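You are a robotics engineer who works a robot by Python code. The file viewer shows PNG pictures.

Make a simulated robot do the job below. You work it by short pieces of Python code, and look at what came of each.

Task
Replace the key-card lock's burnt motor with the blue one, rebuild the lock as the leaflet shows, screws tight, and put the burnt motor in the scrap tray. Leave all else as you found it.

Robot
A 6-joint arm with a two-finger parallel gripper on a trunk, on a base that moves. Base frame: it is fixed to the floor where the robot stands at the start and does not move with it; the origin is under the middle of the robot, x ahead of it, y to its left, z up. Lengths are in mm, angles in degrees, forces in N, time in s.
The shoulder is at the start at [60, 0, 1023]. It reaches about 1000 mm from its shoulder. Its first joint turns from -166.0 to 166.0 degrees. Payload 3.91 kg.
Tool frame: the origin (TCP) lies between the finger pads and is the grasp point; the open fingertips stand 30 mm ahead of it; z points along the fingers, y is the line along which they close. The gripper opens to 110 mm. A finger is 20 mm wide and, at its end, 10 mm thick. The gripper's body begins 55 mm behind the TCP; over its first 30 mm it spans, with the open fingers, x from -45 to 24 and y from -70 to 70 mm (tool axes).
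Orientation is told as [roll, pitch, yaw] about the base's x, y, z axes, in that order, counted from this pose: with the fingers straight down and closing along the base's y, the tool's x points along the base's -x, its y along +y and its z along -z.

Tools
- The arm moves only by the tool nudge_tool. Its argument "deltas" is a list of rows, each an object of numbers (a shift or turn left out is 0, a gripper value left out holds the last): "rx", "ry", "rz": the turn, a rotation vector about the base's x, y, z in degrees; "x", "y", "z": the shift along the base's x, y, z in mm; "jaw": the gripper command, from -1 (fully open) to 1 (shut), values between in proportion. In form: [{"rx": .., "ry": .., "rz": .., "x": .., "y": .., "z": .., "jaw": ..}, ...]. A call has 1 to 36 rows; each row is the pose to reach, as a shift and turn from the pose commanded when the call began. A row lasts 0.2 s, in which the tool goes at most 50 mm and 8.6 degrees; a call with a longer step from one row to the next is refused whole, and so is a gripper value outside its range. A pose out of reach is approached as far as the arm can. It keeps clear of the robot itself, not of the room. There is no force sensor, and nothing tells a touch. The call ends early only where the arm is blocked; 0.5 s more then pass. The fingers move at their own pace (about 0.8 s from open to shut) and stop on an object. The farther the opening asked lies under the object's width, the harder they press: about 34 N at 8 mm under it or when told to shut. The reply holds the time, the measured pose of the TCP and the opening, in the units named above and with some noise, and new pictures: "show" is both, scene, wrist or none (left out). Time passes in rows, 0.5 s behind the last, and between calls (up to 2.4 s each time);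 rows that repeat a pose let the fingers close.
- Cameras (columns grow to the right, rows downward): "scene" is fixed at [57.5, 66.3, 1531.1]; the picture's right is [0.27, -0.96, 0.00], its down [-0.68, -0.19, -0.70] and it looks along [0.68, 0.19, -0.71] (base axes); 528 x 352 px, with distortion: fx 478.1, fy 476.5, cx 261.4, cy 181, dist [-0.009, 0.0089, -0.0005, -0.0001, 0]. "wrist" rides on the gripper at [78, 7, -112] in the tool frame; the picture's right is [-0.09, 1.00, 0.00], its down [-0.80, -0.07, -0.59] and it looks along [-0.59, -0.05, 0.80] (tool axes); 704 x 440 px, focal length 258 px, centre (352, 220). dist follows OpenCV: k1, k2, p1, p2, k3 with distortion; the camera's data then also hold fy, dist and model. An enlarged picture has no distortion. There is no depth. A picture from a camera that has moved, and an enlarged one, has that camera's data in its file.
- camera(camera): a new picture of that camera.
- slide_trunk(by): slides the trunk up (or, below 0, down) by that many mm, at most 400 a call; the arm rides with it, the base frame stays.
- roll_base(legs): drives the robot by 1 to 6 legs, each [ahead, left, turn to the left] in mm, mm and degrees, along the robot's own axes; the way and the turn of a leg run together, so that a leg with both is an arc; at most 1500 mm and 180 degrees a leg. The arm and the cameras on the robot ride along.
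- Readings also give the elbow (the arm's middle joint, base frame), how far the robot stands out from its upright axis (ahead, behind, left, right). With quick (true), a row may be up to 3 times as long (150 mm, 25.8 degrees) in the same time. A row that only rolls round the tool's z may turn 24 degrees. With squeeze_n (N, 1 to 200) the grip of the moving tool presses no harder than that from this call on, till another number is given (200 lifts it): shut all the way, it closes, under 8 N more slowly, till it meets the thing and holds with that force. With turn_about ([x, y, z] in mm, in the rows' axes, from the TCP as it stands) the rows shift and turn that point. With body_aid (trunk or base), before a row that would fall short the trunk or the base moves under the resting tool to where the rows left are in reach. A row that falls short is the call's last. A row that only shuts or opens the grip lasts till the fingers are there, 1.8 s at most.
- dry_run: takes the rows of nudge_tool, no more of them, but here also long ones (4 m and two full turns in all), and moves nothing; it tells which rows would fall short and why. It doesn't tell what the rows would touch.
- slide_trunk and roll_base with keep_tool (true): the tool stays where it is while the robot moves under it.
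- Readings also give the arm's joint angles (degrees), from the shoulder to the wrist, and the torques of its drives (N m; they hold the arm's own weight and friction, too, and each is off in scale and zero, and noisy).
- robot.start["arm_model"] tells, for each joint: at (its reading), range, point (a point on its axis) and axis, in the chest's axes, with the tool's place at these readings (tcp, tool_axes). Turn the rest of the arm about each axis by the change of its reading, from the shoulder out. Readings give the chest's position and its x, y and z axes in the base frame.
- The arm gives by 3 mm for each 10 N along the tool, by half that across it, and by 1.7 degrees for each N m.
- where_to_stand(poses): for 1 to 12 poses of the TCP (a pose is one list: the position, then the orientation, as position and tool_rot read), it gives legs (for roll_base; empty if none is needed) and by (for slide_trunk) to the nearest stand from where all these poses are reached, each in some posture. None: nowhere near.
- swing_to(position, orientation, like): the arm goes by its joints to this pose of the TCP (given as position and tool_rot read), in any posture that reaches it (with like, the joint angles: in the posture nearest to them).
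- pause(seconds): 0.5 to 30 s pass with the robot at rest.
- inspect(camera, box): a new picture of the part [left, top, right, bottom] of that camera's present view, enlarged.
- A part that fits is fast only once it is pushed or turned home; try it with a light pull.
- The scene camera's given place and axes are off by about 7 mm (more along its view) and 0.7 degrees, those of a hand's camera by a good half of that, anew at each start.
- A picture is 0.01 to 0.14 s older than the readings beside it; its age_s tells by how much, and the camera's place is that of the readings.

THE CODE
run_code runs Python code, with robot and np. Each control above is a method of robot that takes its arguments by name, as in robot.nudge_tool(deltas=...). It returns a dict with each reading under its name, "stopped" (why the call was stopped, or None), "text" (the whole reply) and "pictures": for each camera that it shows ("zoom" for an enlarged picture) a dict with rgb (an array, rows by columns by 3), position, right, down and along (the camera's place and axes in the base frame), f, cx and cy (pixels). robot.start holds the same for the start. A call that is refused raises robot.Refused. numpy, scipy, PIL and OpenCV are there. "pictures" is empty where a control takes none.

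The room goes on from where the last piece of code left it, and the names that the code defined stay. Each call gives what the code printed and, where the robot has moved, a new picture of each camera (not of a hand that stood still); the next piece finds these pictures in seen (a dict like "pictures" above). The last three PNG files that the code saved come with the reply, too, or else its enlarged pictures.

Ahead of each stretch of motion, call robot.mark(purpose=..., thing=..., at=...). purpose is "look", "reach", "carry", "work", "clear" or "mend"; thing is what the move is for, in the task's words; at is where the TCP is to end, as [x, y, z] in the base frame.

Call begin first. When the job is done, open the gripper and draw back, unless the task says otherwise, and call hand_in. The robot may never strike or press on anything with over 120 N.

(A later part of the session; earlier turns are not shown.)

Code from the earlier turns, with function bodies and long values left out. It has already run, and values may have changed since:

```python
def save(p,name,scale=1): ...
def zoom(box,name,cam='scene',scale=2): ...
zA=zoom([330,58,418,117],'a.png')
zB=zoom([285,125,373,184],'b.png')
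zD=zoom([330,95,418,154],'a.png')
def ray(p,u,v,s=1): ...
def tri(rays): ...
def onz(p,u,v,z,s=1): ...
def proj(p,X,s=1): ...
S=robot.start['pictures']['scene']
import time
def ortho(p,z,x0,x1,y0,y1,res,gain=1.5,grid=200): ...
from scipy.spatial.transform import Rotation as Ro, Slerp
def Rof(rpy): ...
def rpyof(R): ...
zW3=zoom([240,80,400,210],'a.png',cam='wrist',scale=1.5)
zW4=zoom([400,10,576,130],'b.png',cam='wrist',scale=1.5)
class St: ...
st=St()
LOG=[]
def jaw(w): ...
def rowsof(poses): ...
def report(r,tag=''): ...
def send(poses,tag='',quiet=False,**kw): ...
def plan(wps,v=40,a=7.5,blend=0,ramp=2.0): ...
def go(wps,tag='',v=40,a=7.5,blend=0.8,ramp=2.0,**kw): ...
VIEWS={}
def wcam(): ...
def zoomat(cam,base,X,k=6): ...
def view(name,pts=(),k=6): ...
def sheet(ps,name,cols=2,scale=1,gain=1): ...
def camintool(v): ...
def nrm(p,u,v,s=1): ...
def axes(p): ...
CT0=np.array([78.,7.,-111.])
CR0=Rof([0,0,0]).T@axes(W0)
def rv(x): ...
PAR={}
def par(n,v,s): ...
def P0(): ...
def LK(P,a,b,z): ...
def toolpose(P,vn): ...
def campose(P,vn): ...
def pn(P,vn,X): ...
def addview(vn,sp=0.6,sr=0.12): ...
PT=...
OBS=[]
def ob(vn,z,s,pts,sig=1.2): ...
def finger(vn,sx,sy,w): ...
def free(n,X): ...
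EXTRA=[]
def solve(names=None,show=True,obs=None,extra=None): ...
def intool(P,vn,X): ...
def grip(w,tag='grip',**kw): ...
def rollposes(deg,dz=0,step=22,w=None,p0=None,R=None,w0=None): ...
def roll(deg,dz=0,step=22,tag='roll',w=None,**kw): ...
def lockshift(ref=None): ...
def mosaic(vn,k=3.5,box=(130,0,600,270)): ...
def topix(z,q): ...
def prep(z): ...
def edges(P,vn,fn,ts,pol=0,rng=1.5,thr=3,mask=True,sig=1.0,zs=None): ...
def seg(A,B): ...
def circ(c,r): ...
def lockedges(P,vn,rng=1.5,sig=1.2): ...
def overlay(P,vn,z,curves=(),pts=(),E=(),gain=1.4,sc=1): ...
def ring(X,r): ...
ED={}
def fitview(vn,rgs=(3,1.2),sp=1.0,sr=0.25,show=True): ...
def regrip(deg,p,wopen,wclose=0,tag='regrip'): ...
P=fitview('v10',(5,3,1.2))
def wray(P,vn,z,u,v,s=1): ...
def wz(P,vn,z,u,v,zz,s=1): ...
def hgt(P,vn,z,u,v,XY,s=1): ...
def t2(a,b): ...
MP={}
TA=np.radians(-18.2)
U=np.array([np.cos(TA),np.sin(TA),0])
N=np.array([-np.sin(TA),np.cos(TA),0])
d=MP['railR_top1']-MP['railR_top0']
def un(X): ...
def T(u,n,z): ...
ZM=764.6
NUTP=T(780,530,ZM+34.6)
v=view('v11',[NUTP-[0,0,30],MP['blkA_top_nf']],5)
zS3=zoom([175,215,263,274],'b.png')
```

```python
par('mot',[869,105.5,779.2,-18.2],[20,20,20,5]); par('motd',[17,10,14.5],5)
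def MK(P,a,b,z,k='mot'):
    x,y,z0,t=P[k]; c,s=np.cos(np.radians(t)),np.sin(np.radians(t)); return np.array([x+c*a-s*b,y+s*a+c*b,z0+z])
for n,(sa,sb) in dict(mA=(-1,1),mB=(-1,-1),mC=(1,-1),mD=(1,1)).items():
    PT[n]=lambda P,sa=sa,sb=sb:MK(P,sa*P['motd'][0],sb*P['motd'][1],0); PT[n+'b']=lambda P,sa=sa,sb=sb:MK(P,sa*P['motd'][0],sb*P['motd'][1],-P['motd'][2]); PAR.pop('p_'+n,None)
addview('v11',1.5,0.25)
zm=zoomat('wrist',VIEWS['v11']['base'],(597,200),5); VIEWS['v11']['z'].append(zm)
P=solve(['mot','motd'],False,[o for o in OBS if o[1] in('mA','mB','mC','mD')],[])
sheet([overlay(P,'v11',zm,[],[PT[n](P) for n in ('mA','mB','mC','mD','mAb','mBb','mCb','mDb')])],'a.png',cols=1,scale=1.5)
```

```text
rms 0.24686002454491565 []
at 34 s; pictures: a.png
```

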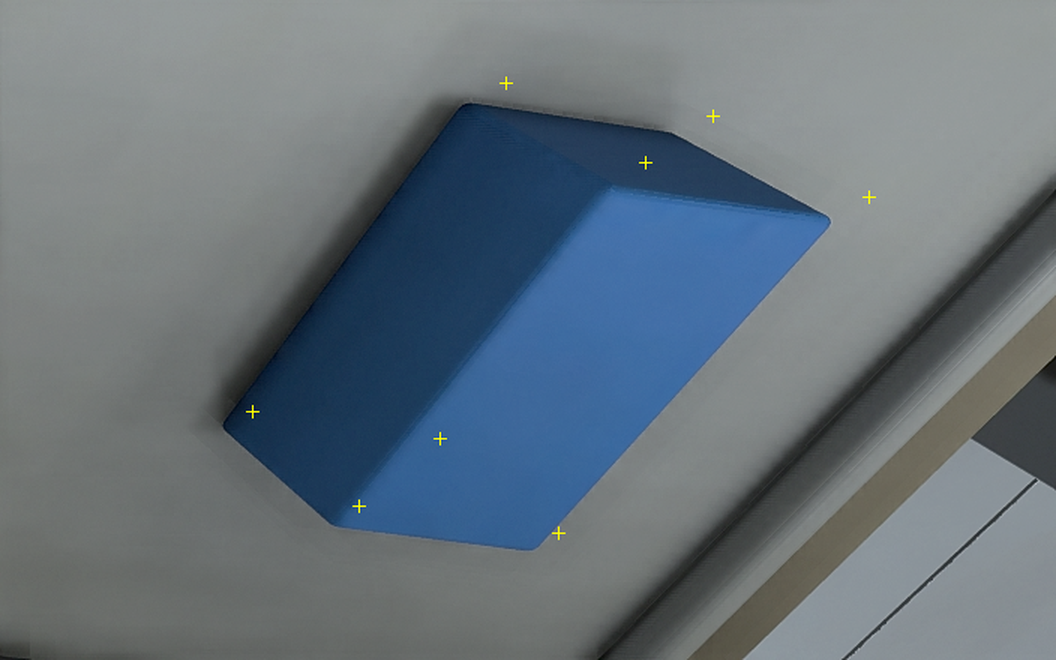

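```python
AM=robot.start['arm_model']
def fk(q):
    Rt=np.eye(3); t=np.zeros(3)
    for i in range(7):
        ax=np.array(AM['axis'][i]); 
        if np.linalg.norm(ax)<.5: continue
        Ri=rv(ax/np.linalg.norm(ax)*(q[i]-AM['at'][i])); pt=np.array(AM['point'][i]); t=t+Rt@(pt-Ri@pt); Rt=Rt@Ri
    return Rt@np.array(AM['tcp'])+t, Rt@np.array(AM['tool_axes']).T
CH=np.array([l[3]['chest position'] for l in LOG]); CA=np.array([l[3]['chest axes'] for l in LOG])
print(CH.mean(0),CH.std(0),CA.std(0).max(),np.array([l[3]['robot x, y, heading'] for l in LOG]).std(0), set(tuple(l[3]['trunk travel left (down, up)']) for l in LOG))
CHp=CH.mean(0); U_,_,V_=np.linalg.svd(CA.mean(0).T); CHR=U_@V_
def fkb(q): p,R=fk(q); return CHp+CHR@p, CHR@R
for k,v in VIEWS.items():
    if 'r' not in v: continue
    r_=v['r']; p,R=fkb(r_['joint angles']); b=v['base']; Rc=axes(b)@CR0.T; pc=b['position']-Rc@CT0
    dr=lambda R:Ro.from_matrix(R@v['R'].T).as_rotvec(degrees=True)
    print(k,'read',np.array(r_['position'])-v['p'],'fk',p-v['p'],dr(R),'cam',pc-v['p'],dr(Rc),'vis',P.get('v_'+k))
```

```text
[ 687.7  -284.47 1022.04] [0.51 0.22 0.2 ] 0.0003851848217917932 [0.06 0.05 0.  ] {(-438.0, 102.0)}
v0 read [0. 0. 0.] fk [-2.01 -0.23  1.4 ] [-0.05 -0.09 -0.07] cam [ 0.26 -0.02 -0.02] [-0.03 -0.01 -0.17] vis [-0.   -0.12 -0.03 -0.03  0.01 -0.03]
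v1 read [-1.6  0.1  1.6] fk [-1.53 -0.55  1.36] [-0.12 -0.21  0.02] cam [0.08 0.35 2.6 ] [-0.04 -0.31  0.03] vis [-0.26  0.33  0.65  0.05 -0.03  0.13]
v2 read [-1.  -0.8  1.2] fk [-0.38 -1.54  0.34] [-0.27  0.1  -0.06] cam [-0.86 -0.12  0.85] [-0.22  0.    0.02] vis [ 0.02 -0.16  0.07 -0.08  0.19  0.05]
v3 read [0.6 0.6 1.1] fk [-0.29 -1.27  0.49] [-0.22  0.   -0.04] cam [-0.89 -0.6  -0.27] [-0.21 -0.01 -0.17] vis [ 0.09  0.09 -0.45 -0.13  0.02  0.01]
v4 read [0.5 0.8 1.3] fk [-0.1  -1.04  0.59] [-0.18 -0.07 -0.48] cam [-1.32  0.98 -0.  ] [-0.16 -0.03 -0.46] vis [-0.13  0.1  -0.11  0.1   0.   -0.53]
v5 read [-0.8 -1.2  1.2] fk [-0.75 -1.01  1.41] [ 0.01 -0.43 -0.1 ] cam [-0.55 -0.96  0.79] [-0.14 -0.38 -0.08] vis [ 0.23  0.4  -0.07 -0.34 -0.01 -0.37]
v6 read [ 0.3 -1.9  0.2] fk [-0.26 -1.64  0.95] [-0.07 -0.48  0.2 ] cam [-0.32 -1.08  0.73] [-0.24 -0.41  0.32] vis [ 0.29 -0.77 -0.17 -0.25 -0.43  0.23]
v7 read [ 0.3 -1.8 -2.8] fk [-0.13 -2.32 -1.96] [-0.41 -0.28  0.28] cam [-0.22 -1.53 -2.75] [-0.57 -0.32  0.29] vis [ 0.35 -1.08 -2.69 -0.1  -0.27  0.29]
v8 read [ 0.  -0.7  2.8] fk [-0.78 -2.22  1.57] [-0.1  -0.02 -0.08] cam [-1.82  0.32  0.07] [-0.11 -0.06 -0.02] vis [-0.67 -0.61  0.75 -0.08  0.03 -0.07]
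v9 read [-0.6 -1.   1.5] fk [-0.79 -2.96 -0.23] [-0.37 -0.36  0.03] cam [ 0.16 -0.97  0.39] [-0.3  -0.34  0.02] vis [ 0.13 -1.29 -0.32 -0.13 -0.39 -0.04]
v10 read [ 0.4 -0.8  0.1] fk [-1.07 -1.72  0.73] [-0.18 -0.07  0.02] cam [-1.24 -1.16  0.37] [-0.33 -0.06 -0.02] vis [-0.38 -0.84 -0.49 -0.17 -0.22 -0.02]
v11 read [ 1.48 -2.46  2.3 ] fk [-1.21 -2.41  1.54] [-0.1  -0.29  0.1 ] cam [-0.01 -0.9  -0.21] [-0.27 -0.11  0.07] vis [0. 0. 0. 0. 0. 0.]
at 34 s; pictures: none, as the robot has not moved
```

```python
ob('v11',zm,1.5,dict(mD=(612,186),mC=(833,220),mB=(535,551),mA=(334,526),mDb=(466,100),mAb=(221,426),mCb=(670,131)),2)
ob('S',zB,2,dict(mAb=(541,551),mBb=(632,590)),1.5)
PAR['v_v11'][2][:]=[.8,.8,.8,.15,.15,.15]; PAR['v_v0'][2][:]=[1,1,1,.15,.15,.15]
for n in ('blkA_top_nn','blkA_top_nf','blkB_top_nn','blkB_top_nf'): free(n,MP[n])
ob('S',zB,2,dict(blkB_top_nn=(456,264),blkB_top_nf=(298,202),blkA_top_nn=(359,379),blkA_top_nf=(198,313)),2)
ob('v0',zW4,1.5,dict(blkB_top_nn=(543,491),blkB_top_nf=(540,625),blkA_top_nn=(704,442),blkA_top_nf=(694,582)),2)
ob('v11',VIEWS['v11']['z'][1],1,dict(blkA_top_nn=(634,272),blkA_top_nf=(368,239)),3)
EXTRA[:]=[e for k in ED for e in ED[k]]
P=solve(show=['he','sc','lock','cb','ca0','ca1','s0','s1','nutz','hubz','rosez','tz','v_v0','v_v1','v_v2','v_v3','v_v11','dw','mot','motd','p_cup1','p_cup2','p_blkA_top_nn'])
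print(intool(P,'v9',PT['nut'](P)), 'mat z',P['mot'][2]-P['motd'][2], toolpose(P,'v11')[0])
```

```text
he [-1.95 -0.5   2.97  0.26 -0.03 -0.36] +- [0.43 0.3  0.64 0.09 0.1  0.1 ]
sc [ 5.75 -3.56 -5.06  0.1   0.22 -0.41] +- [1.72 1.89 2.58 0.12 0.13 0.11]
lock [513.17 281.62 833.01 -27.06] +- [0.31 0.31 0.7  0.1 ]
ca0 [-46.27] +- [0.18]
ca1 [215.93] +- [0.58]
cb [29.56] +- [0.08]
s0 [-33.03] +- [0.18]
s1 [202.82] +- [0.6]
hubz [31.21] +- [0.32]
rosez [8.95] +- [0.4]
nutz [42.99] +- [0.4]
tz [-71.57] +- [1.24]
v_v0 [-0.22  0.21  0.02  0.02  0.04 -0.01] +- [0.86 0.83 0.91 0.13 0.13 0.1 ]
v_v1 [-0.23  0.41  0.62  0.05 -0.03  0.12] +- [0.44 0.43 0.41 0.11 0.1  0.07]
v_v2 [-0.02  0.11  0.15 -0.12  0.28  0.02] +- [0.34 0.33 0.33 0.1  0.12 0.06]
dw [1.9] +- [0.31]
p_cup1 [1163.22   11.07  772.85] +- [1.52 1.09 2.07]
p_cup2 [1201.1    -1.31  773.04] +- [1.79 1.14 2.29]
v_v3 [ 0.03  0.45 -0.35 -0.15  0.06  0.01] +- [0.29 0.32 0.34 0.12 0.11 0.07]
mot [868.23 106.47 780.32 -17.93] +- [0.71 0.62 0.9  0.33]
motd [16.82  9.65 15.5 ] +- [0.1  0.1  0.22]
v_v11 [ 0.56 -0.8   0.28 -0.09 -0.05  0.04] +- [0.76 0.69 0.72 0.15 0.15 0.14]
p_blkA_top_nn [882.35 161.87 775.8 ] +- [0.79 0.68 1.04]
rms 0.7612927728176956 [('v2', 'hNR', [2.0, 2.5]), ('v2', 'hFR', [2.6, 0.3]), ('v2', 'f_v2_-1_-1', [0.8, 2.4]), ('v3', 'hNL', [2.0, -3.3]), ('v3', 'covNL', [-3.2, 0.5])]
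[ 1.42  0.11 22.7 ] mat z 764.8160196881755 [907.08 259.06 807.48]
at 34 s; pictures: none, as the robot has not moved
```

```python
go([(NUTP+[0,0,-0.4],)],'down',v=5,ramp=1)
robot.mark(purpose='clear',thing="the lever's black cap",at=(NUTP+[0,0,40]).round().tolist())
grip(34,'open')
v=view('v12',[NUTP-[0,0,30],(597,200)],5); mosaic('v12')
SP=P['lock'][:2].copy(); LYAW=P['lock'][3]+90
robot.mark(purpose='reach',thing="the lever",at=[SP[0],SP[1],877])
go([(NUTP+[0,0,45],170,None,25),(T(620,490,935),115),([SP[0],SP[1],925],LYAW,38),([SP[0],SP[1],910],LYAW,38,15)],'v13')
v=view('v13',[[513,281,865]],5); mosaic('v13'); P=fitview('v13')
sheet([VIEWS['v12']['z'][0],overlay(P,'v13',v['z'][0],[ring(LK(P,0,0,P['hubz']),6.5),ring(LK(P,0,0,P['hubz']+8),3)],[PT[n](P) for n in ('hNL','hNR','hFL','hFR')])],'a.png',gain=1.2)
```

```text
down t 35.0 cmd [906.52 259.86 798.8 ] rpy [0.2, 0.1, 175.1] dp [-0.92 -1.26  0.1 ] dr [-0.21 -0.08  0.1 ] w 19.7 q [-16.8, 55.0, 0.0, 84.1, -0.2, 40.9, -98.6] tau [0.77, -20.47, -1.06, -5.78, -0.75, -0.33, 0.04] 
   EXTRA joints allow a turn about the tool's z of [270.0, -70.0]
open t 35.7 cmd [906.52 259.86 798.8 ] rpy [0.2, 0.1, 175.1] dp [-1.22 -0.86  1.7 ] dr [-0.21 -0.08  0.1 ] w 34.5 q [-16.8, 54.9, 0.0, 84.2, -0.3, 41.0, -98.5] tau [0.45, -20.15, -0.87, -6.61, -0.85, -0.23, 0.1] 
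   EXTRA joints allow a turn about the tool's z of [270.0, -70.0]
Traceback (most recent call last):
  File "code31", line 5, in <module>
    v=view('v12',[NUTP-[0,0,30],(597,200)],5); mosaic('v12')
  File "code13", line 65, in view
    u,v=proj(b,X)
        ~~~~^^^^^
  File "code8", line 16, in proj
    d=np.array(X)-p['position']; w=d@p['along']
      ~~~~~~~~~~~^~~~~~~~~~~~~~
ValueError: operands could not be broadcast together with shapes (2,) (3,)
at 36 s; pictures: scene, wrist, 164_zoom.png
```

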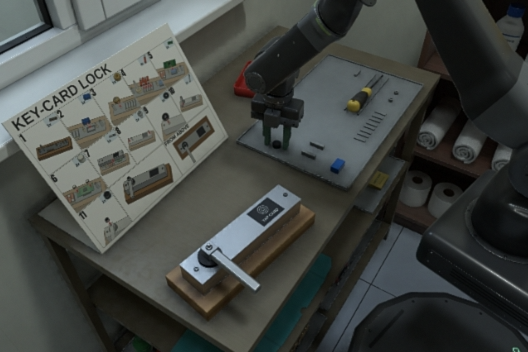

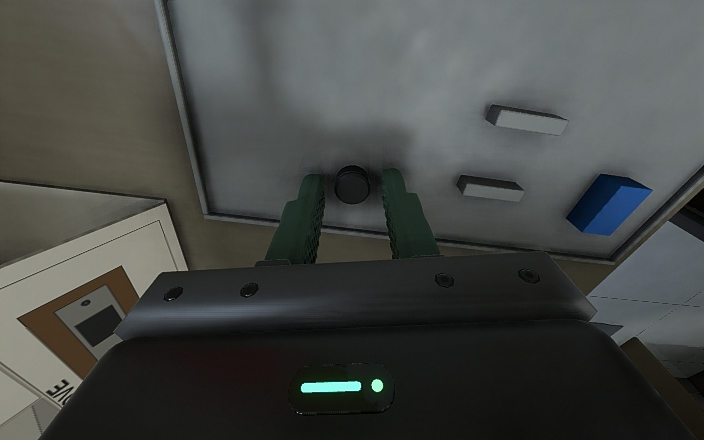

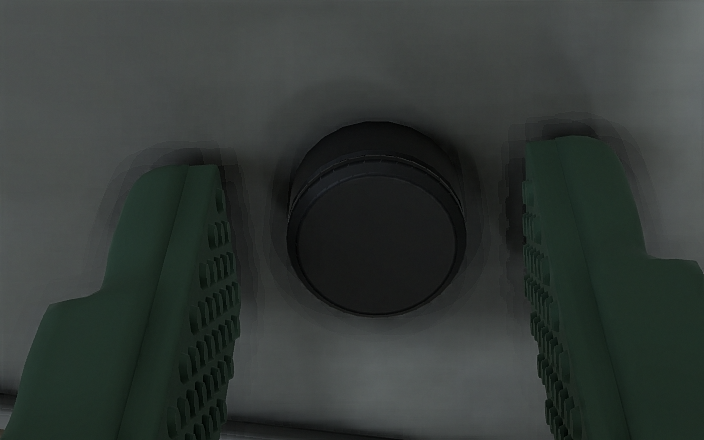

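```python
v=view('v12',[NUTP-[0,0,30]],5); mosaic('v12')
SP=P['lock'][:2].copy(); LYAW=P['lock'][3]+90
robot.mark(purpose='reach',thing="the lever",at=[SP[0],SP[1],877])
go([(NUTP+[0,0,45],170,None,25),(T(620,490,935),115),([SP[0],SP[1],925],LYAW,38),([SP[0],SP[1],910],LYAW,38,15)],'v13')
v=view('v13',[[513,281,865]],5); mosaic('v13'); P=fitview('v13')
sheet([overlay(P,'v13',v['z'][0],[ring(LK(P,0,0,P['hubz']),6.5),ring(LK(P,0,0,P['hubz']+8),3)],[PT[n](P) for n in ('hNL','hNR','hFL','hFR')],sc=1.5)],'a.png',cols=1)
```

```text
v13 t 40.2 cmd [513.17 281.62 910.  ] rpy [0.0, 0.0, 62.6] dp [-0.77  0.38  3.3 ] dr [ 0.    0.   -0.34] w 37.3 q [-58.9, 46.2, 0.0, 76.9, 0.0, 56.8, 55.8] tau [0.3, -19.65, -0.83, -8.91, -1.01, -0.26, 0.01] 
   EXTRA joints allow a turn about the tool's z of [110.0, -220.0]
v13 delta [-0.78  1.56  1.06  0.19  0.16 -0.25] n 96 med 0.06
at 40 s; pictures: scene, wrist, a.png
```

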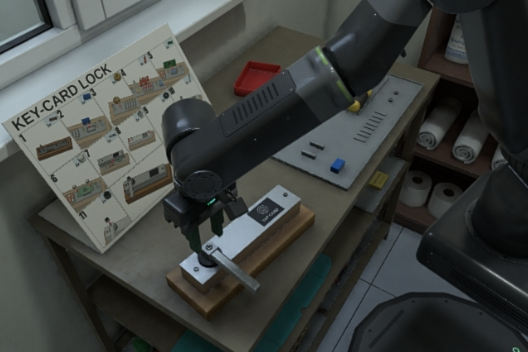

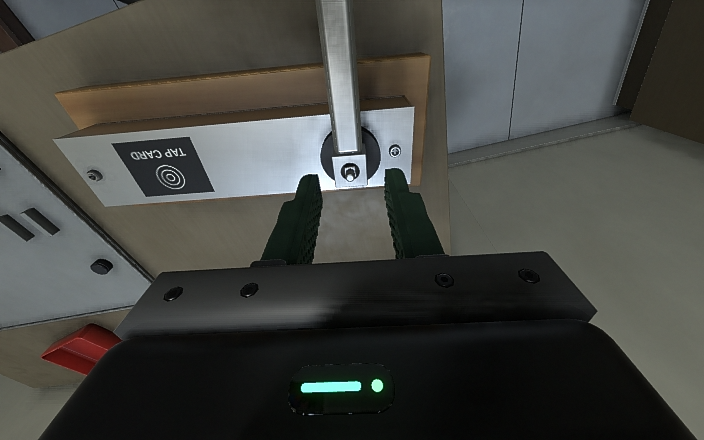

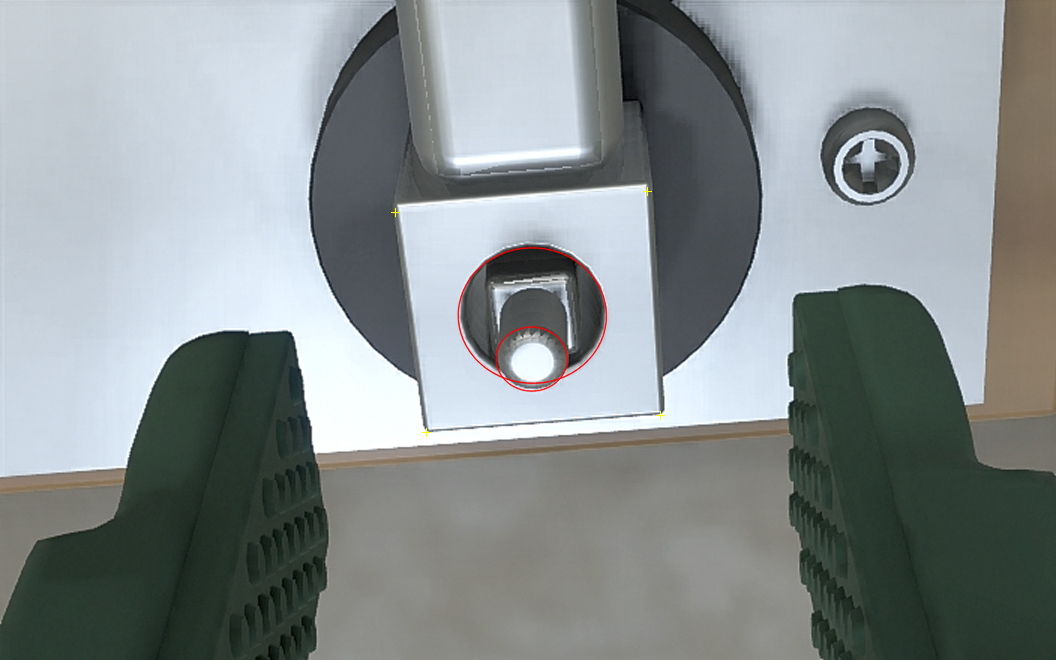

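```python
z=VIEWS['v13']['z'][0]
OBS[:]=[o for o in OBS if not (o[1] in ('hNL','hNR','hFL','hFR','hNRb','hNLb') )and not(o[0]=='v3' and o[1]=='covNL')]
ob('v13',z,1.5,dict(s0=(870,168)),1); ob('v13',z,1.5,{finger('v13',1,-1,38):(292,333),finger('v13',1,1,38):(795,294)},2)
par('studz',39,10); PT['stud']=lambda P:LK(P,0,0,P['studz'])
ob('v13',z,1.5,dict(stud=(532,362)),1); ob('S',zS3,2,dict(stud=(403,349)),1)
for n in ('hub','hubz','rosez'): PAR[n][1]=PAR[n][0].copy()
PAR['v_v13'][2][:]=[.8,.8,.8,.15,.15,.15]
EXTRA[:]=[e for k in ED for e in ED[k]]
P=solve(show=['he','sc','lock','cb','ca0','ca1','s0','s1','sh','nutz','studz','v_v1','v_v2','v_v3','v_v8','v_v13','v_v11','dw','mot'])
print('spindle in tool',intool(P,'v13',LK(P,0,0,P['hubz'])))
```

```text
he [-2.27 -0.9   3.34  0.12 -0.   -0.39] +- [0.39 0.27 0.62 0.08 0.09 0.1 ]
sc [ 5.45 -3.76 -6.62  0.11  0.15 -0.4 ] +- [1.68 1.85 2.55 0.12 0.13 0.1 ]
lock [513.32 281.61 832.44 -27.02] +- [0.32 0.3  0.68 0.1 ]
ca0 [-46.16] +- [0.19]
ca1 [216.04] +- [0.58]
cb [29.56] +- [0.08]
s0 [-32.99] +- [0.18]
s1 [202.85] +- [0.59]
sh [3.81] +- [0.23]
nutz [43.34] +- [0.4]
v_v1 [-0.1   0.22  0.49  0.01 -0.07  0.16] +- [0.44 0.41 0.4  0.1  0.11 0.07]
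v_v2 [-0.29 -0.17 -0.01 -0.06  0.18  0.05] +- [0.33 0.32 0.32 0.1  0.11 0.06]
dw [1.62] +- [0.27]
v_v3 [ 0.02  0.38 -0.3   0.02  0.02  0.02] +- [0.29 0.31 0.33 0.11 0.11 0.07]
v_v8 [-0.69 -0.22  0.74 -0.04  0.08 -0.05] +- [0.35 0.37 0.38 0.23 0.21 0.08]
mot [868.09 106.6  780.43 -17.93] +- [0.7  0.61 0.88 0.33]
v_v11 [ 0.49 -0.85  0.35 -0.09 -0.04  0.04] +- [0.75 0.7  0.72 0.15 0.14 0.14]
v_v13 [-0.79  1.3   0.87  0.15  0.   -0.22] +- [0.31 0.43 0.34 0.13 0.1  0.07]
studz [39.53] +- [0.34]
rms 0.5499881092525796 [('v2', 'f_v2_-1_-1', [1.0, 2.3])]
spindle in tool [ 0.83 -1.5  47.21]
at 40 s; pictures: none, as the robot has not moved
```

```python
SP=P['lock'][:2].copy(); ZC=P['lock'][2]; LYAW=P['lock'][3]+90
go([([SP[0]+0.7,SP[1]-1.0,ZC+9+5+30],LYAW,36)],'down',v=15)
v=view('v14',[[513,281,865]],5); mosaic('v14'); P=fitview('v14'); print('spindle in tool',intool(P,'v14',LK(P,0,0,P['hubz'])))
d=intool(P,'v14',LK(P,0,0,P['hubz']))
assert abs(d[1])<1.3
grip(0)
v=view('v15',[[513,281,865]],5); mosaic('v15'); P=fitview('v15'); print('spindle in tool',intool(P,'v15',LK(P,0,0,P['hubz'])))
robot.mark(purpose='carry',thing="the lever",at=T(1173,585,800).round().tolist())
go([(st.p+[0,0,6],)],'lift',v=3,ramp=1)
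v=view('v16',[[513,281,865]],5); mosaic('v16'); P=fitview('v16')
sheet([VIEWS[k]['z'][0] for k in('v15','v16')],'a.png',gain=1.2)
```

```text
down t 41.9 cmd [514.02 280.61 876.44] rpy [-0.2, 0.2, 62.8] dp [-1.02 -0.71  1.36] dr [-0.27 -0.09 -0.18] w 35.5 q [-59.0, 49.1, 0.0, 78.2, 0.0, 52.8, 55.9] tau [0.56, -19.53, -1.01, -8.6, -0.96, -0.11, 0.09] 
   EXTRA joints allow a turn about the tool's z of [110.0, -220.0]
v14 delta [-0.71 -0.47  0.28 -0.12 -0.11 -0.26] n 76 med 0.12
spindle in tool [-1.33  0.71 13.06]
grip t 42.5 cmd [514.02 280.61 876.44] rpy [-0.3, 0.1, 62.8] dp [-1.32 -0.51  1.26] dr [-0.23 -0.22 -0.18] w 21.3 q [-59.0, 49.1, 0.0, 78.2, 0.0, 52.9, 55.9] tau [0.26, -20.32, -0.97, -8.02, -0.99, -0.15, 0.08] 
   EXTRA joints allow a turn about the tool's z of [110.0, -220.0]
v15 delta [-1.04 -0.39  0.34 -0.11 -0.1  -0.22] n 75 med 0.14
spindle in tool [-1.41  0.37 13.13]
lift t 43.3 cmd [514.02 280.61 882.44] rpy [-0.2, 0.2, 62.8] dp [-0.92 -0.61  0.86] dr [-0.27 -0.09 -0.18] w 21.3 q [-58.9, 48.6, 0.0, 78.1, 0.1, 53.4, 55.7] tau [1.48, -20.85, -0.88, -8.84, -1.52, 0.18, 0.07] 
   EXTRA joints allow a turn about the tool's z of [110.0, -220.0]
v16 delta [-0.88 -0.46 -0.76 -0.06  0.04 -0.16] n 76 med 0.15
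at 43 s; pictures: scene, wrist, a.png
```

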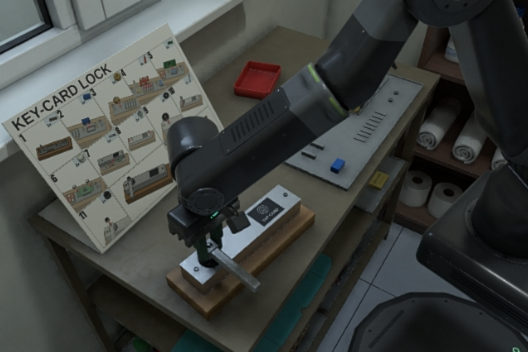

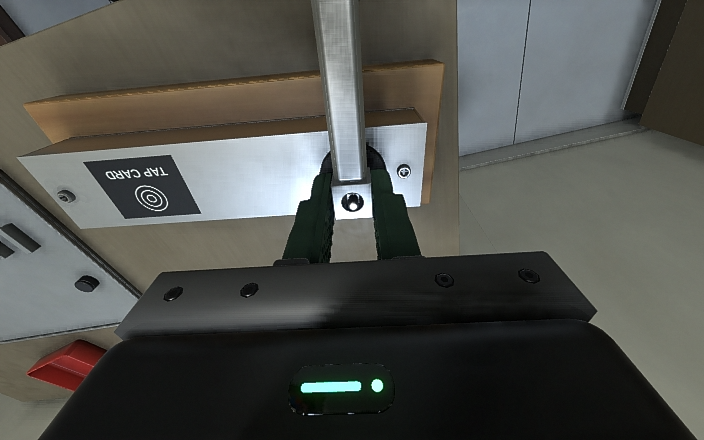

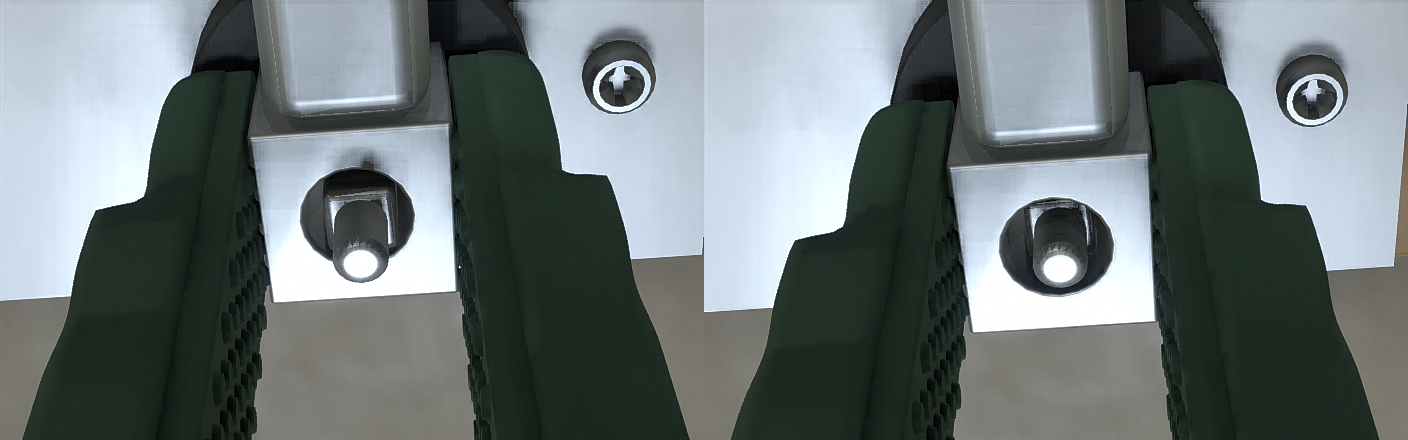

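```python
LEVP=T(1172,588,ZM+35.4); TYAW=71.8
go([(st.p+[0,0,38],None,None,14),(T(700,500,935),67),(LEVP+[0,0,70],TYAW),(LEVP+[0,0,10],TYAW,None,18)],'carry',v=45)
v=view('v17',[LEVP-[0,0,20]],5); mosaic('v17'); addview('v17')
zz=robot.inspect(camera='scene',box=[315,45,403,104])['pictures']['zoom']
zr=robot.inspect(camera='wrist',box=[250,0,450,125])['pictures']['zoom']
sheet([zz,zr],'a.png',gain=1.4)
zS4=zoom([175,215,263,274],'b.png')
```

```text
carry t 49.5 cmd [1297.02  192.53  810.  ] rpy [0.1, 0.1, 71.7] dp [ 0.08 -1.53  0.3 ] dr [-0.06  0.13 -0.1 ] w 21.3 q [18.1, 72.8, 0.0, 38.9, 0.0, 68.2, -30.1] tau [0.41, -27.37, -0.89, -10.38, -1.31, -0.21, 0.08] 
   EXTRA joints allow a turn about the tool's z of [200.0, -140.0]
5.97 times; it has an f, cx and cy of its own
at 50 s; pictures: scene, wrist, a.png, b.png
```

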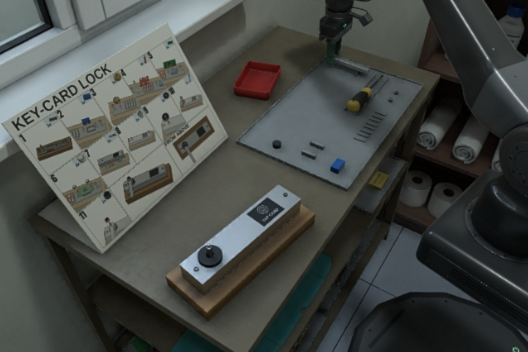

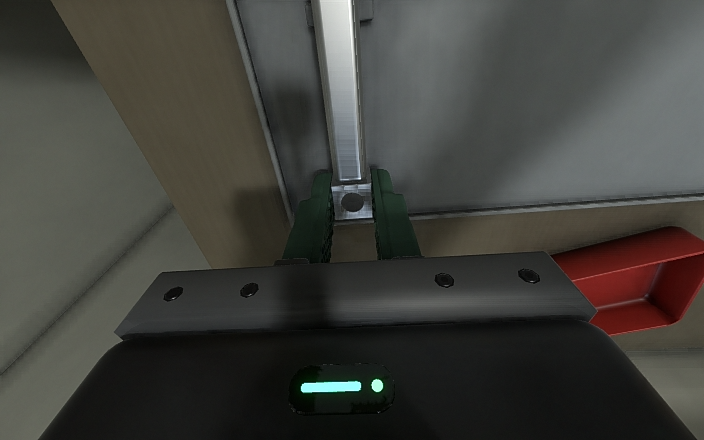

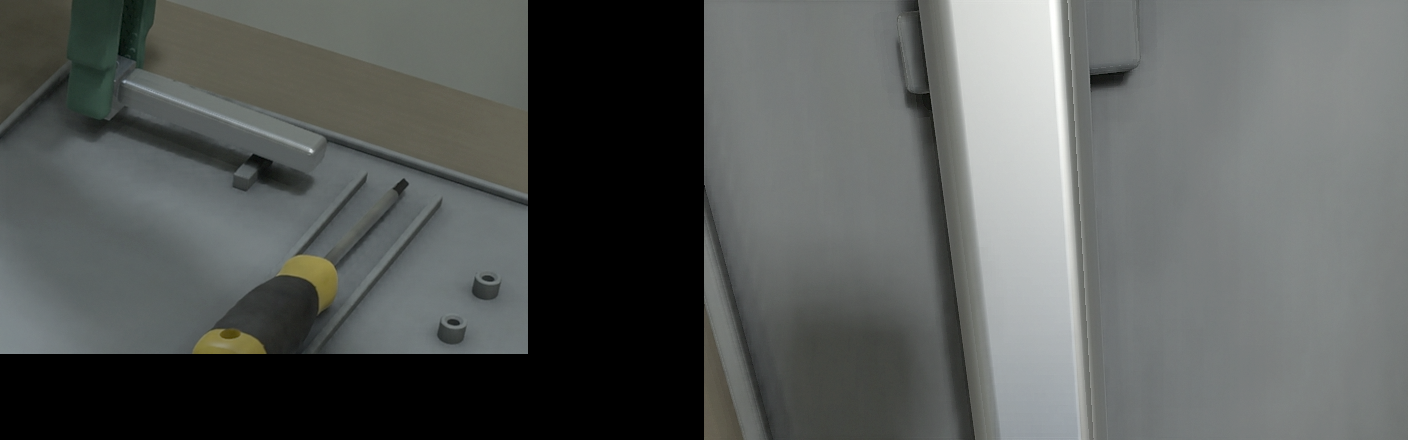

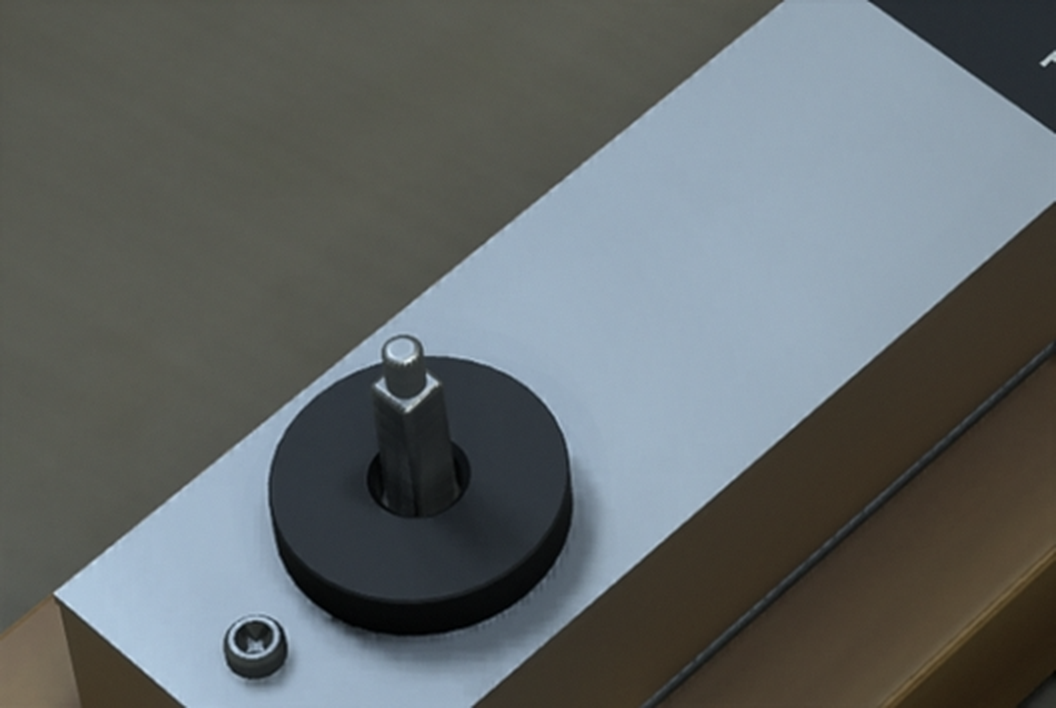

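```python
go([(LEVP+[0,0,-0.3],)],'down',v=5,ramp=1)
v=view('v18',[LEVP-[0,0,15]],5)
robot.mark(purpose='clear',thing="the lever",at=(LEVP+[0,0,45]).round().tolist())
grip(36,'open')
v=view('v19',[LEVP-[0,0,15]],5); mosaic('v19')
RYAW=P['lock'][3]+180
robot.mark(purpose='reach',thing="the rose",at=[SP[0],SP[1],ZC+32])
go([(LEVP+[0,0,50],None,None,25),(T(680,490,935),130,58),([SP[0],SP[1],925],RYAW,60),([SP[0],SP[1],900],RYAW,60,25),([SP[0],SP[1],ZC+35],RYAW,58,12)],'v20',v=45)
v=view('v20',[LK(P,0,0,9)],3.5); mosaic('v20'); P=fitview('v20'); print('spindle in tool',intool(P,'v20',LK(P,0,0,0)))
sheet([VIEWS['v18']['z'][0],VIEWS['v19']['z'][0],overlay(P,'v20',v['z'][0],[ring(LK(P,0,0,9),23),ring(LK(P,0,0,9),7.5)],[PT['stud'](P)],ED['v20'])],'a.png',gain=1.2)
```

```text
down t 50.6 cmd [1297.02  192.53  799.7 ] rpy [0.0, 0.5, 71.8] dp [-1.32 -0.93  1.7 ] dr [-0.47  0.16  0.  ] w 21.3 q [17.9, 73.6, 0.0, 38.6, -0.3, 68.0, -29.9] tau [0.53, -25.39, -0.93, -9.75, -0.95, -0.37, 0.1] 
   EXTRA joints allow a turn about the tool's z of [200.0, -140.0]
open t 51.7 cmd [1297.02  192.53  799.7 ] rpy [0.0, 0.2, 71.7] dp [-1.12 -0.03  0.3 ] dr [-0.19  0.06 -0.1 ] w 36.1 q [17.9, 73.6, 0.0, 38.9, 0.0, 67.5, -30.0] tau [0.3, -26.68, -0.87, -10.46, -1.2, -0.17, 0.08] 
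   EXTRA joints allow a turn about the tool's z of [200.0, -140.0]
v20 t 58.2 cmd [513.32 281.61 867.44] rpy [0.1, 0.1, 152.9] dp [ 1.58 -0.91 -0.44] dr [-0.13 -0.04 -0.08] w 58.3 q [-58.8, 50.0, 0.0, 78.6, 0.0, 51.5, -34.5] tau [0.17, -20.07, -0.97, -8.24, -0.92, -0.19, 0.02] 
   EXTRA joints allow a turn about the tool's z of [200.0, -130.0]
v20 delta [ 0.07  0.14 -1.25 -0.02 -0.05 -0.14] n 32 med 0.07
spindle in tool [-0.03  0.15 33.75]
at 58 s; pictures: scene, wrist, a.png
```

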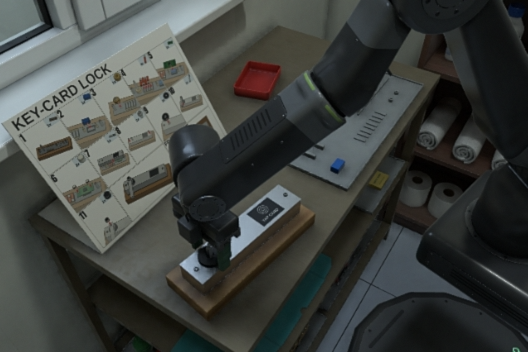

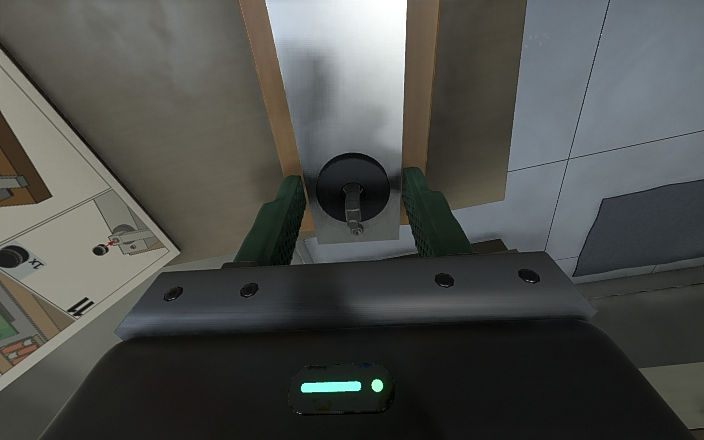

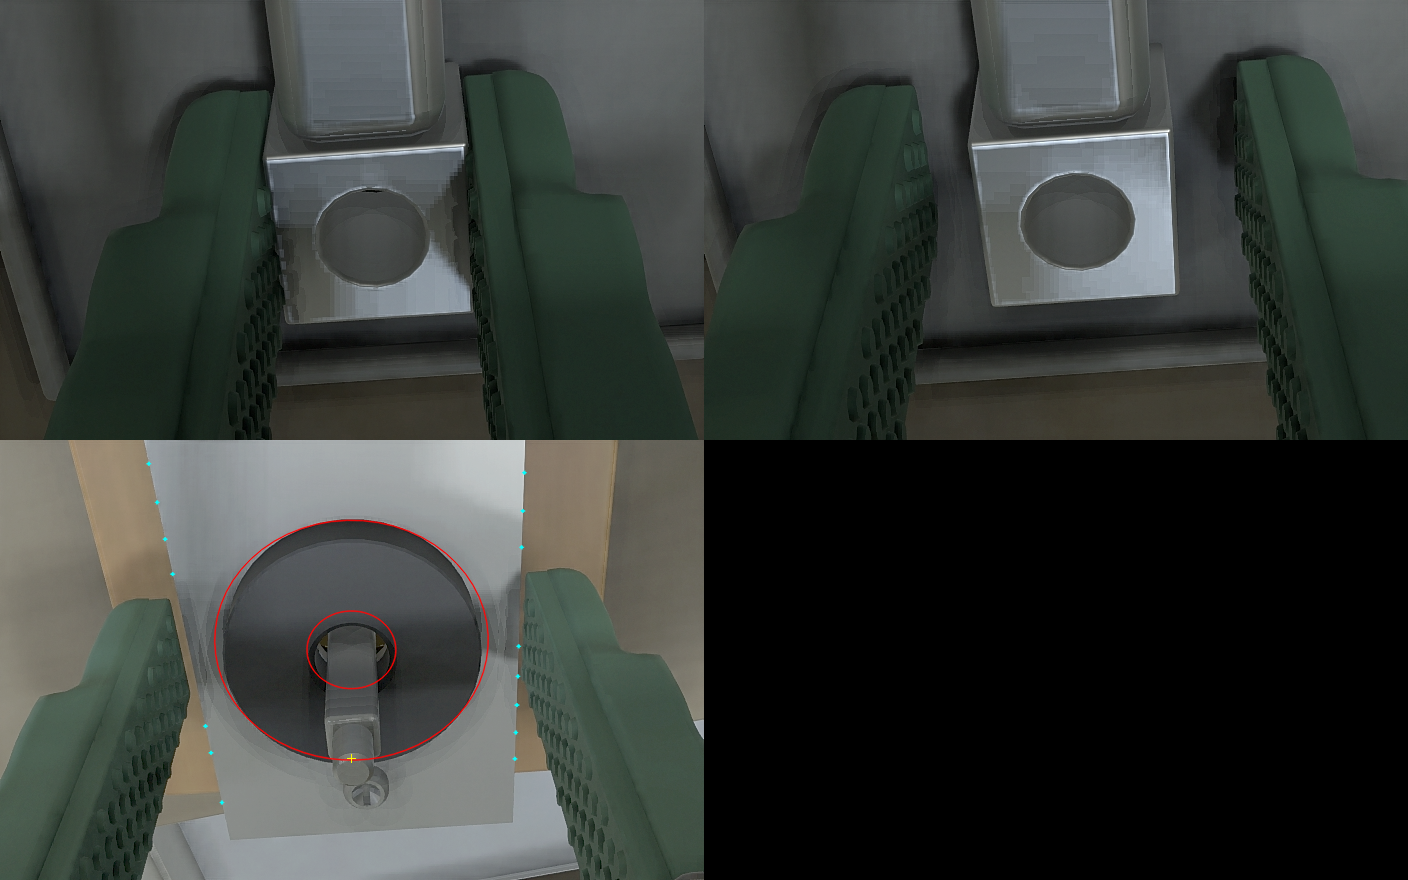

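```python
z=VIEWS['v20']['z'][0]
ob('v20',z,1,dict(stud=(353,332),covNL=(230,399),covNR=(514,382),s0=(368,354)),1.5)
ob('v15',VIEWS['v15']['z'][0],1,dict(stud=(361,263),s0=(619,87)),1.2)
P=solve(['v_v20'],False,[o for o in OBS if o[0]=='v20'],ED['v20'])
ED['v20']=lockedges(P,'v20',1.2)+[e for e in [edges(P,'v20',seg('covNL','covNR'),np.linspace(.03,.97,12),0,1,thr=1.5)] if e]
for k in ('v20','v14'): PAR['v_'+k][2][:]=[.7,.7,.7,.15,.15,.15]
EXTRA[:]=[e for k in ED for e in ED[k]]
t0=time.time()
P=solve(show=['he','sc','lock','cb','ca0','ca1','s0','s1','sh','nutz','studz','v_v1','v_v2','v_v3','v_v5','v_v8','v_v13','v_v14','v_v20','v_v11','dw','mot']); print(time.time()-t0)
print('spindle in tool',intool(P,'v20',LK(P,0,0,0)))
sheet([overlay(P,'v20',z,[ring(LK(P,0,0,8),22),ring(LK(P,0,0,8),7.5)],[PT['stud'](P)],ED['v20'],sc=1.5)],'a.png',cols=1)
```

```text
rms 0.6992230479906283 []
he [-2.12 -0.66  3.    0.17  0.01 -0.31] +- [0.34 0.24 0.57 0.07 0.08 0.09]
sc [ 5.24 -3.36 -7.16  0.13  0.11 -0.43] +- [1.62 1.81 2.53 0.12 0.13 0.1 ]
lock [513.2  281.8  833.02 -27.04] +- [0.27 0.24 0.61 0.09]
ca0 [-46.08] +- [0.17]
ca1 [215.93] +- [0.55]
cb [29.54] +- [0.08]
s0 [-32.91] +- [0.15]
s1 [202.73] +- [0.57]
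sh [3.89] +- [0.17]
nutz [43.37] +- [0.37]
v_v1 [-0.09  0.48  0.55  0.03 -0.08  0.21] +- [0.43 0.4  0.4  0.1  0.11 0.06]
v_v2 [-0.14 -0.08  0.04 -0.06  0.17  0.1 ] +- [0.3  0.3  0.3  0.1  0.1  0.06]
dw [1.77] +- [0.26]
v_v3 [ 0.1   0.32 -0.21  0.03  0.01  0.06] +- [0.26 0.3  0.29 0.11 0.11 0.07]
v_v5 [ 0.49  0.49 -0.02 -0.   -0.12 -0.3 ] +- [0.52 0.43 0.35 0.23 0.21 0.08]
v_v8 [-0.61 -0.26  0.84 -0.04  0.07 -0.01] +- [0.33 0.36 0.35 0.23 0.21 0.07]
mot [868.16 106.78 780.68 -17.99] +- [0.69 0.6  0.86 0.32]
v_v11 [ 0.5  -0.74  0.32 -0.09 -0.04  0.04] +- [0.74 0.68 0.71 0.15 0.14 0.14]
v_v13 [-0.73  1.71  0.93  0.16  0.02 -0.19] +- [0.28 0.34 0.29 0.12 0.1  0.06]
studz [39.58] +- [0.23]
v_v14 [-0.58 -0.17  0.45 -0.06 -0.05 -0.18] +- [0.27 0.32 0.31 0.12 0.11 0.07]
v_v20 [ 1.8  -0.53 -1.15 -0.06 -0.04 -0.12] +- [0.42 0.3  0.32 0.12 0.12 0.07]
rms 0.5606253790660791 [('v2', 'f_v2_-1_-1', [1.0, 2.5]), ('v2', 'f_v2_1_1', [-2.2, 0.5])]
9.024487972259521
spindle in tool [-2.07  0.22 33.27]
at 58 s; pictures: a.png
```

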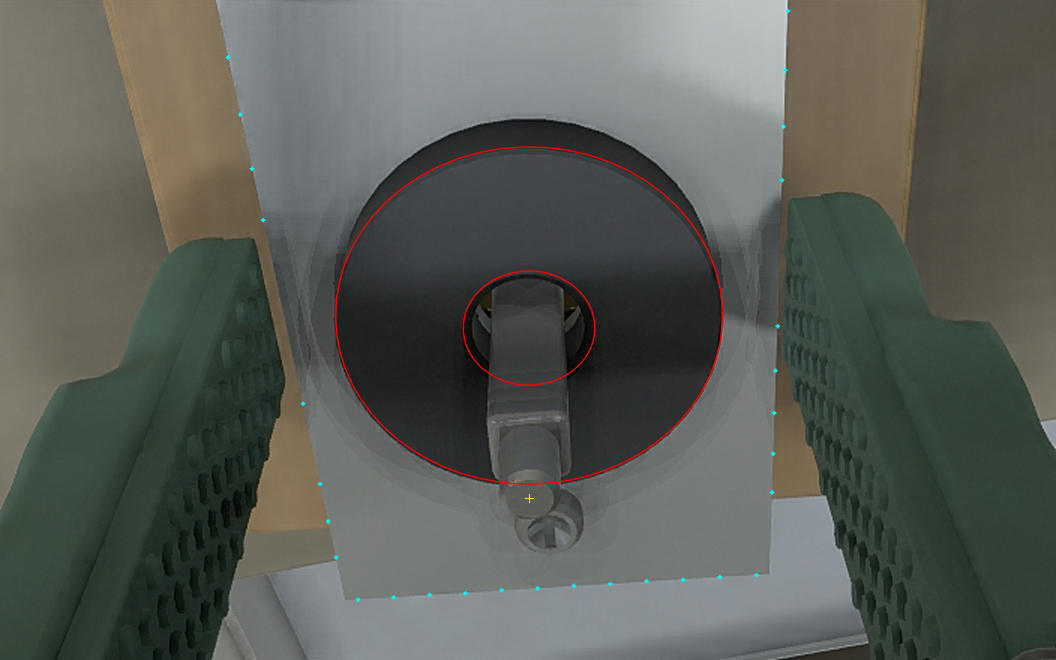

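```python
SP=P['lock'][:2].copy(); ZC=P['lock'][2]
go([(st.p+[-1.6,0.6,-1.6],)],'adj',v=3,ramp=1)
grip(0)
v=view('v21',[LK(P,0,0,9)],3.5); mosaic('v21'); addview('v21',1.2,.2)
def fitpts(vn,z,s,pts,sig=1.3,**kw):
    if 'v_'+vn not in PAR: addview(vn,1.2,.2)
    n=len(OBS); ob(vn,z,s,pts,sig); return solve(['v_'+vn],False,[o for o in OBS if o[0]==vn],ED.get(vn,[]))
P=fitview('v21'); ED['v21']+=[e for e in [edges(P,'v21',seg('covNL','covNR'),np.linspace(.03,.97,12),0,3,thr=1.5)] if e]; P=solve(['v_v21'],True,[],ED['v21'])
d=intool(P,'v21',LK(P,0,0,0)); print('rose bottom in tool',d); ROSE_T=d
robot.mark(purpose='carry',thing="the rose",at=T(1095,548,797).round().tolist())
go([(st.p+[0,0,6],)],'lift',v=3,ramp=1)
v=view('v22',[LK(P,0,0,9)],3.5)
sheet([VIEWS[k]['z'][0] for k in('v21','v22')],'a.png',gain=1.4)
```

```text
adj t 58.9 cmd [511.72 282.21 865.84] rpy [0.1, 0.1, 152.9] dp [ 0.08 -1.71  0.76] dr [-0.13 -0.04 -0.08] w 58.3 q [-59.0, 50.3, 0.0, 78.1, 0.0, 51.6, -34.2] tau [0.41, -20.04, -0.85, -8.03, -0.96, -0.12, 0.08] 
   EXTRA joints allow a turn about the tool's z of [200.0, -130.0]
grip t 60.3 cmd [511.72 282.21 865.84] rpy [0.2, 0.4, 152.8] dp [ 0.58 -1.61  1.06] dr [-0.36 -0.26 -0.19] w 42.8 q [-59.0, 50.3, 0.0, 78.0, 0.0, 51.9, -34.3] tau [0.28, -20.47, -1.1, -8.04, -1.05, -0.26, 0.1] 
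   EXTRA joints allow a turn about the tool's z of [200.0, -130.0]
v21 delta [ 0.31  0.63  0.2  -0.01 -0.05 -0.1 ] n 24 med 0.13
v_v21 [ 1.09  0.29  0.16 -0.08 -0.06 -0.11] +- [0.34 0.22 0.22 0.18 0.18 0.08]
rose bottom in tool [ 0.62  0.43 32.97]
lift t 61.2 cmd [511.72 282.21 871.84] rpy [0.2, 0.4, 152.8] dp [-1.02 -0.61  0.16] dr [-0.36 -0.26 -0.19] w 42.8 q [-59.1, 49.8, 0.0, 77.9, 0.0, 52.6, -34.1] tau [0.66, -20.31, -1.05, -8.85, -0.97, -0.09, 0.03] 
   EXTRA joints allow a turn about the tool's z of [200.0, -130.0]
at 61 s; pictures: scene, wrist, a.png
```

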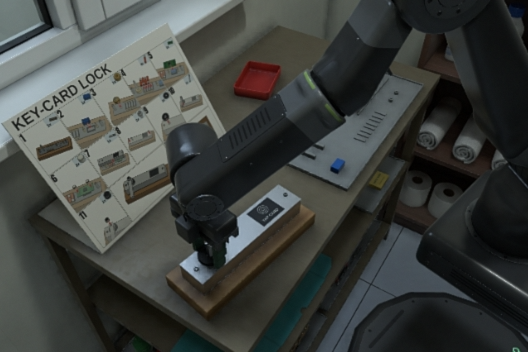

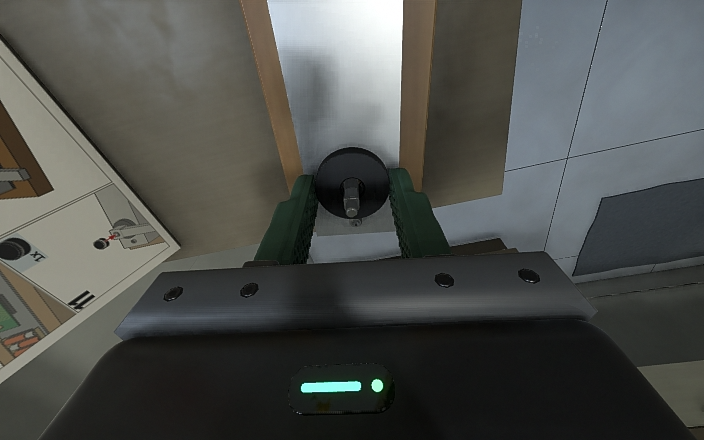

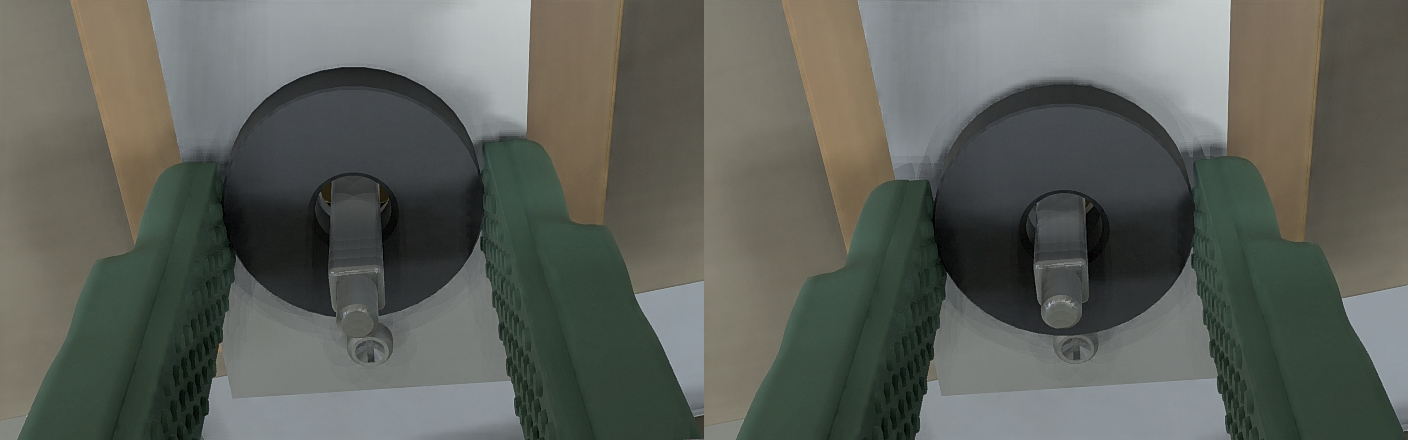

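```python
ZM=764.9
ROSP=T(1095,548,ZM+33.0)
go([(st.p+[0,0,48],None,None,16),(T(700,500,935),157),(ROSP+[0,0,60],161.8),(ROSP+[0,0,8],None,None,18),(ROSP+[0,0,-0.3],None,None,6)],'carry',v=45)
robot.mark(purpose='clear',thing="the rose",at=(ROSP+[0,0,45]).round().tolist())
grip(58,'open')
v=view('v23',[ROSP-[0,0,28]],3.5); mosaic('v23',box=(130,0,704,290)); addview('v23')
zq=robot.inspect(camera='wrist',box=[440,0,704,290])['pictures']['zoom']
sheet([v['z'][0],zq],'a.png',gain=1.3)
```

```text
carry t 67.3 cmd [1211.38  178.58  797.6 ] rpy [0.0, 0.1, 161.4] dp [-1.48  0.22  1.5 ] dr [-0.03 -0.09 -0.4 ] w 42.8 q [13.7, 64.8, 0.0, 60.0, -0.1, 55.1, -115.5] tau [0.21, -24.49, -0.81, -8.37, -1.05, -0.41, 0.08] 
   EXTRA joints allow a turn about the tool's z of [280.0, -50.0]
open t 68.1 cmd [1211.38  178.58  797.6 ] rpy [0.1, 0.0, 161.8] dp [-1.48  0.62  1.6 ] dr [-0.09  0.03  0.  ] w 57.5 q [13.7, 64.8, 0.0, 59.9, -0.1, 55.3, -115.9] tau [0.68, -23.99, -0.89, -8.77, -1.01, -0.28, 0.07] 
   EXTRA joints allow a turn about the tool's z of [280.0, -50.0]
at 68 s; pictures: scene, wrist, a.png
```

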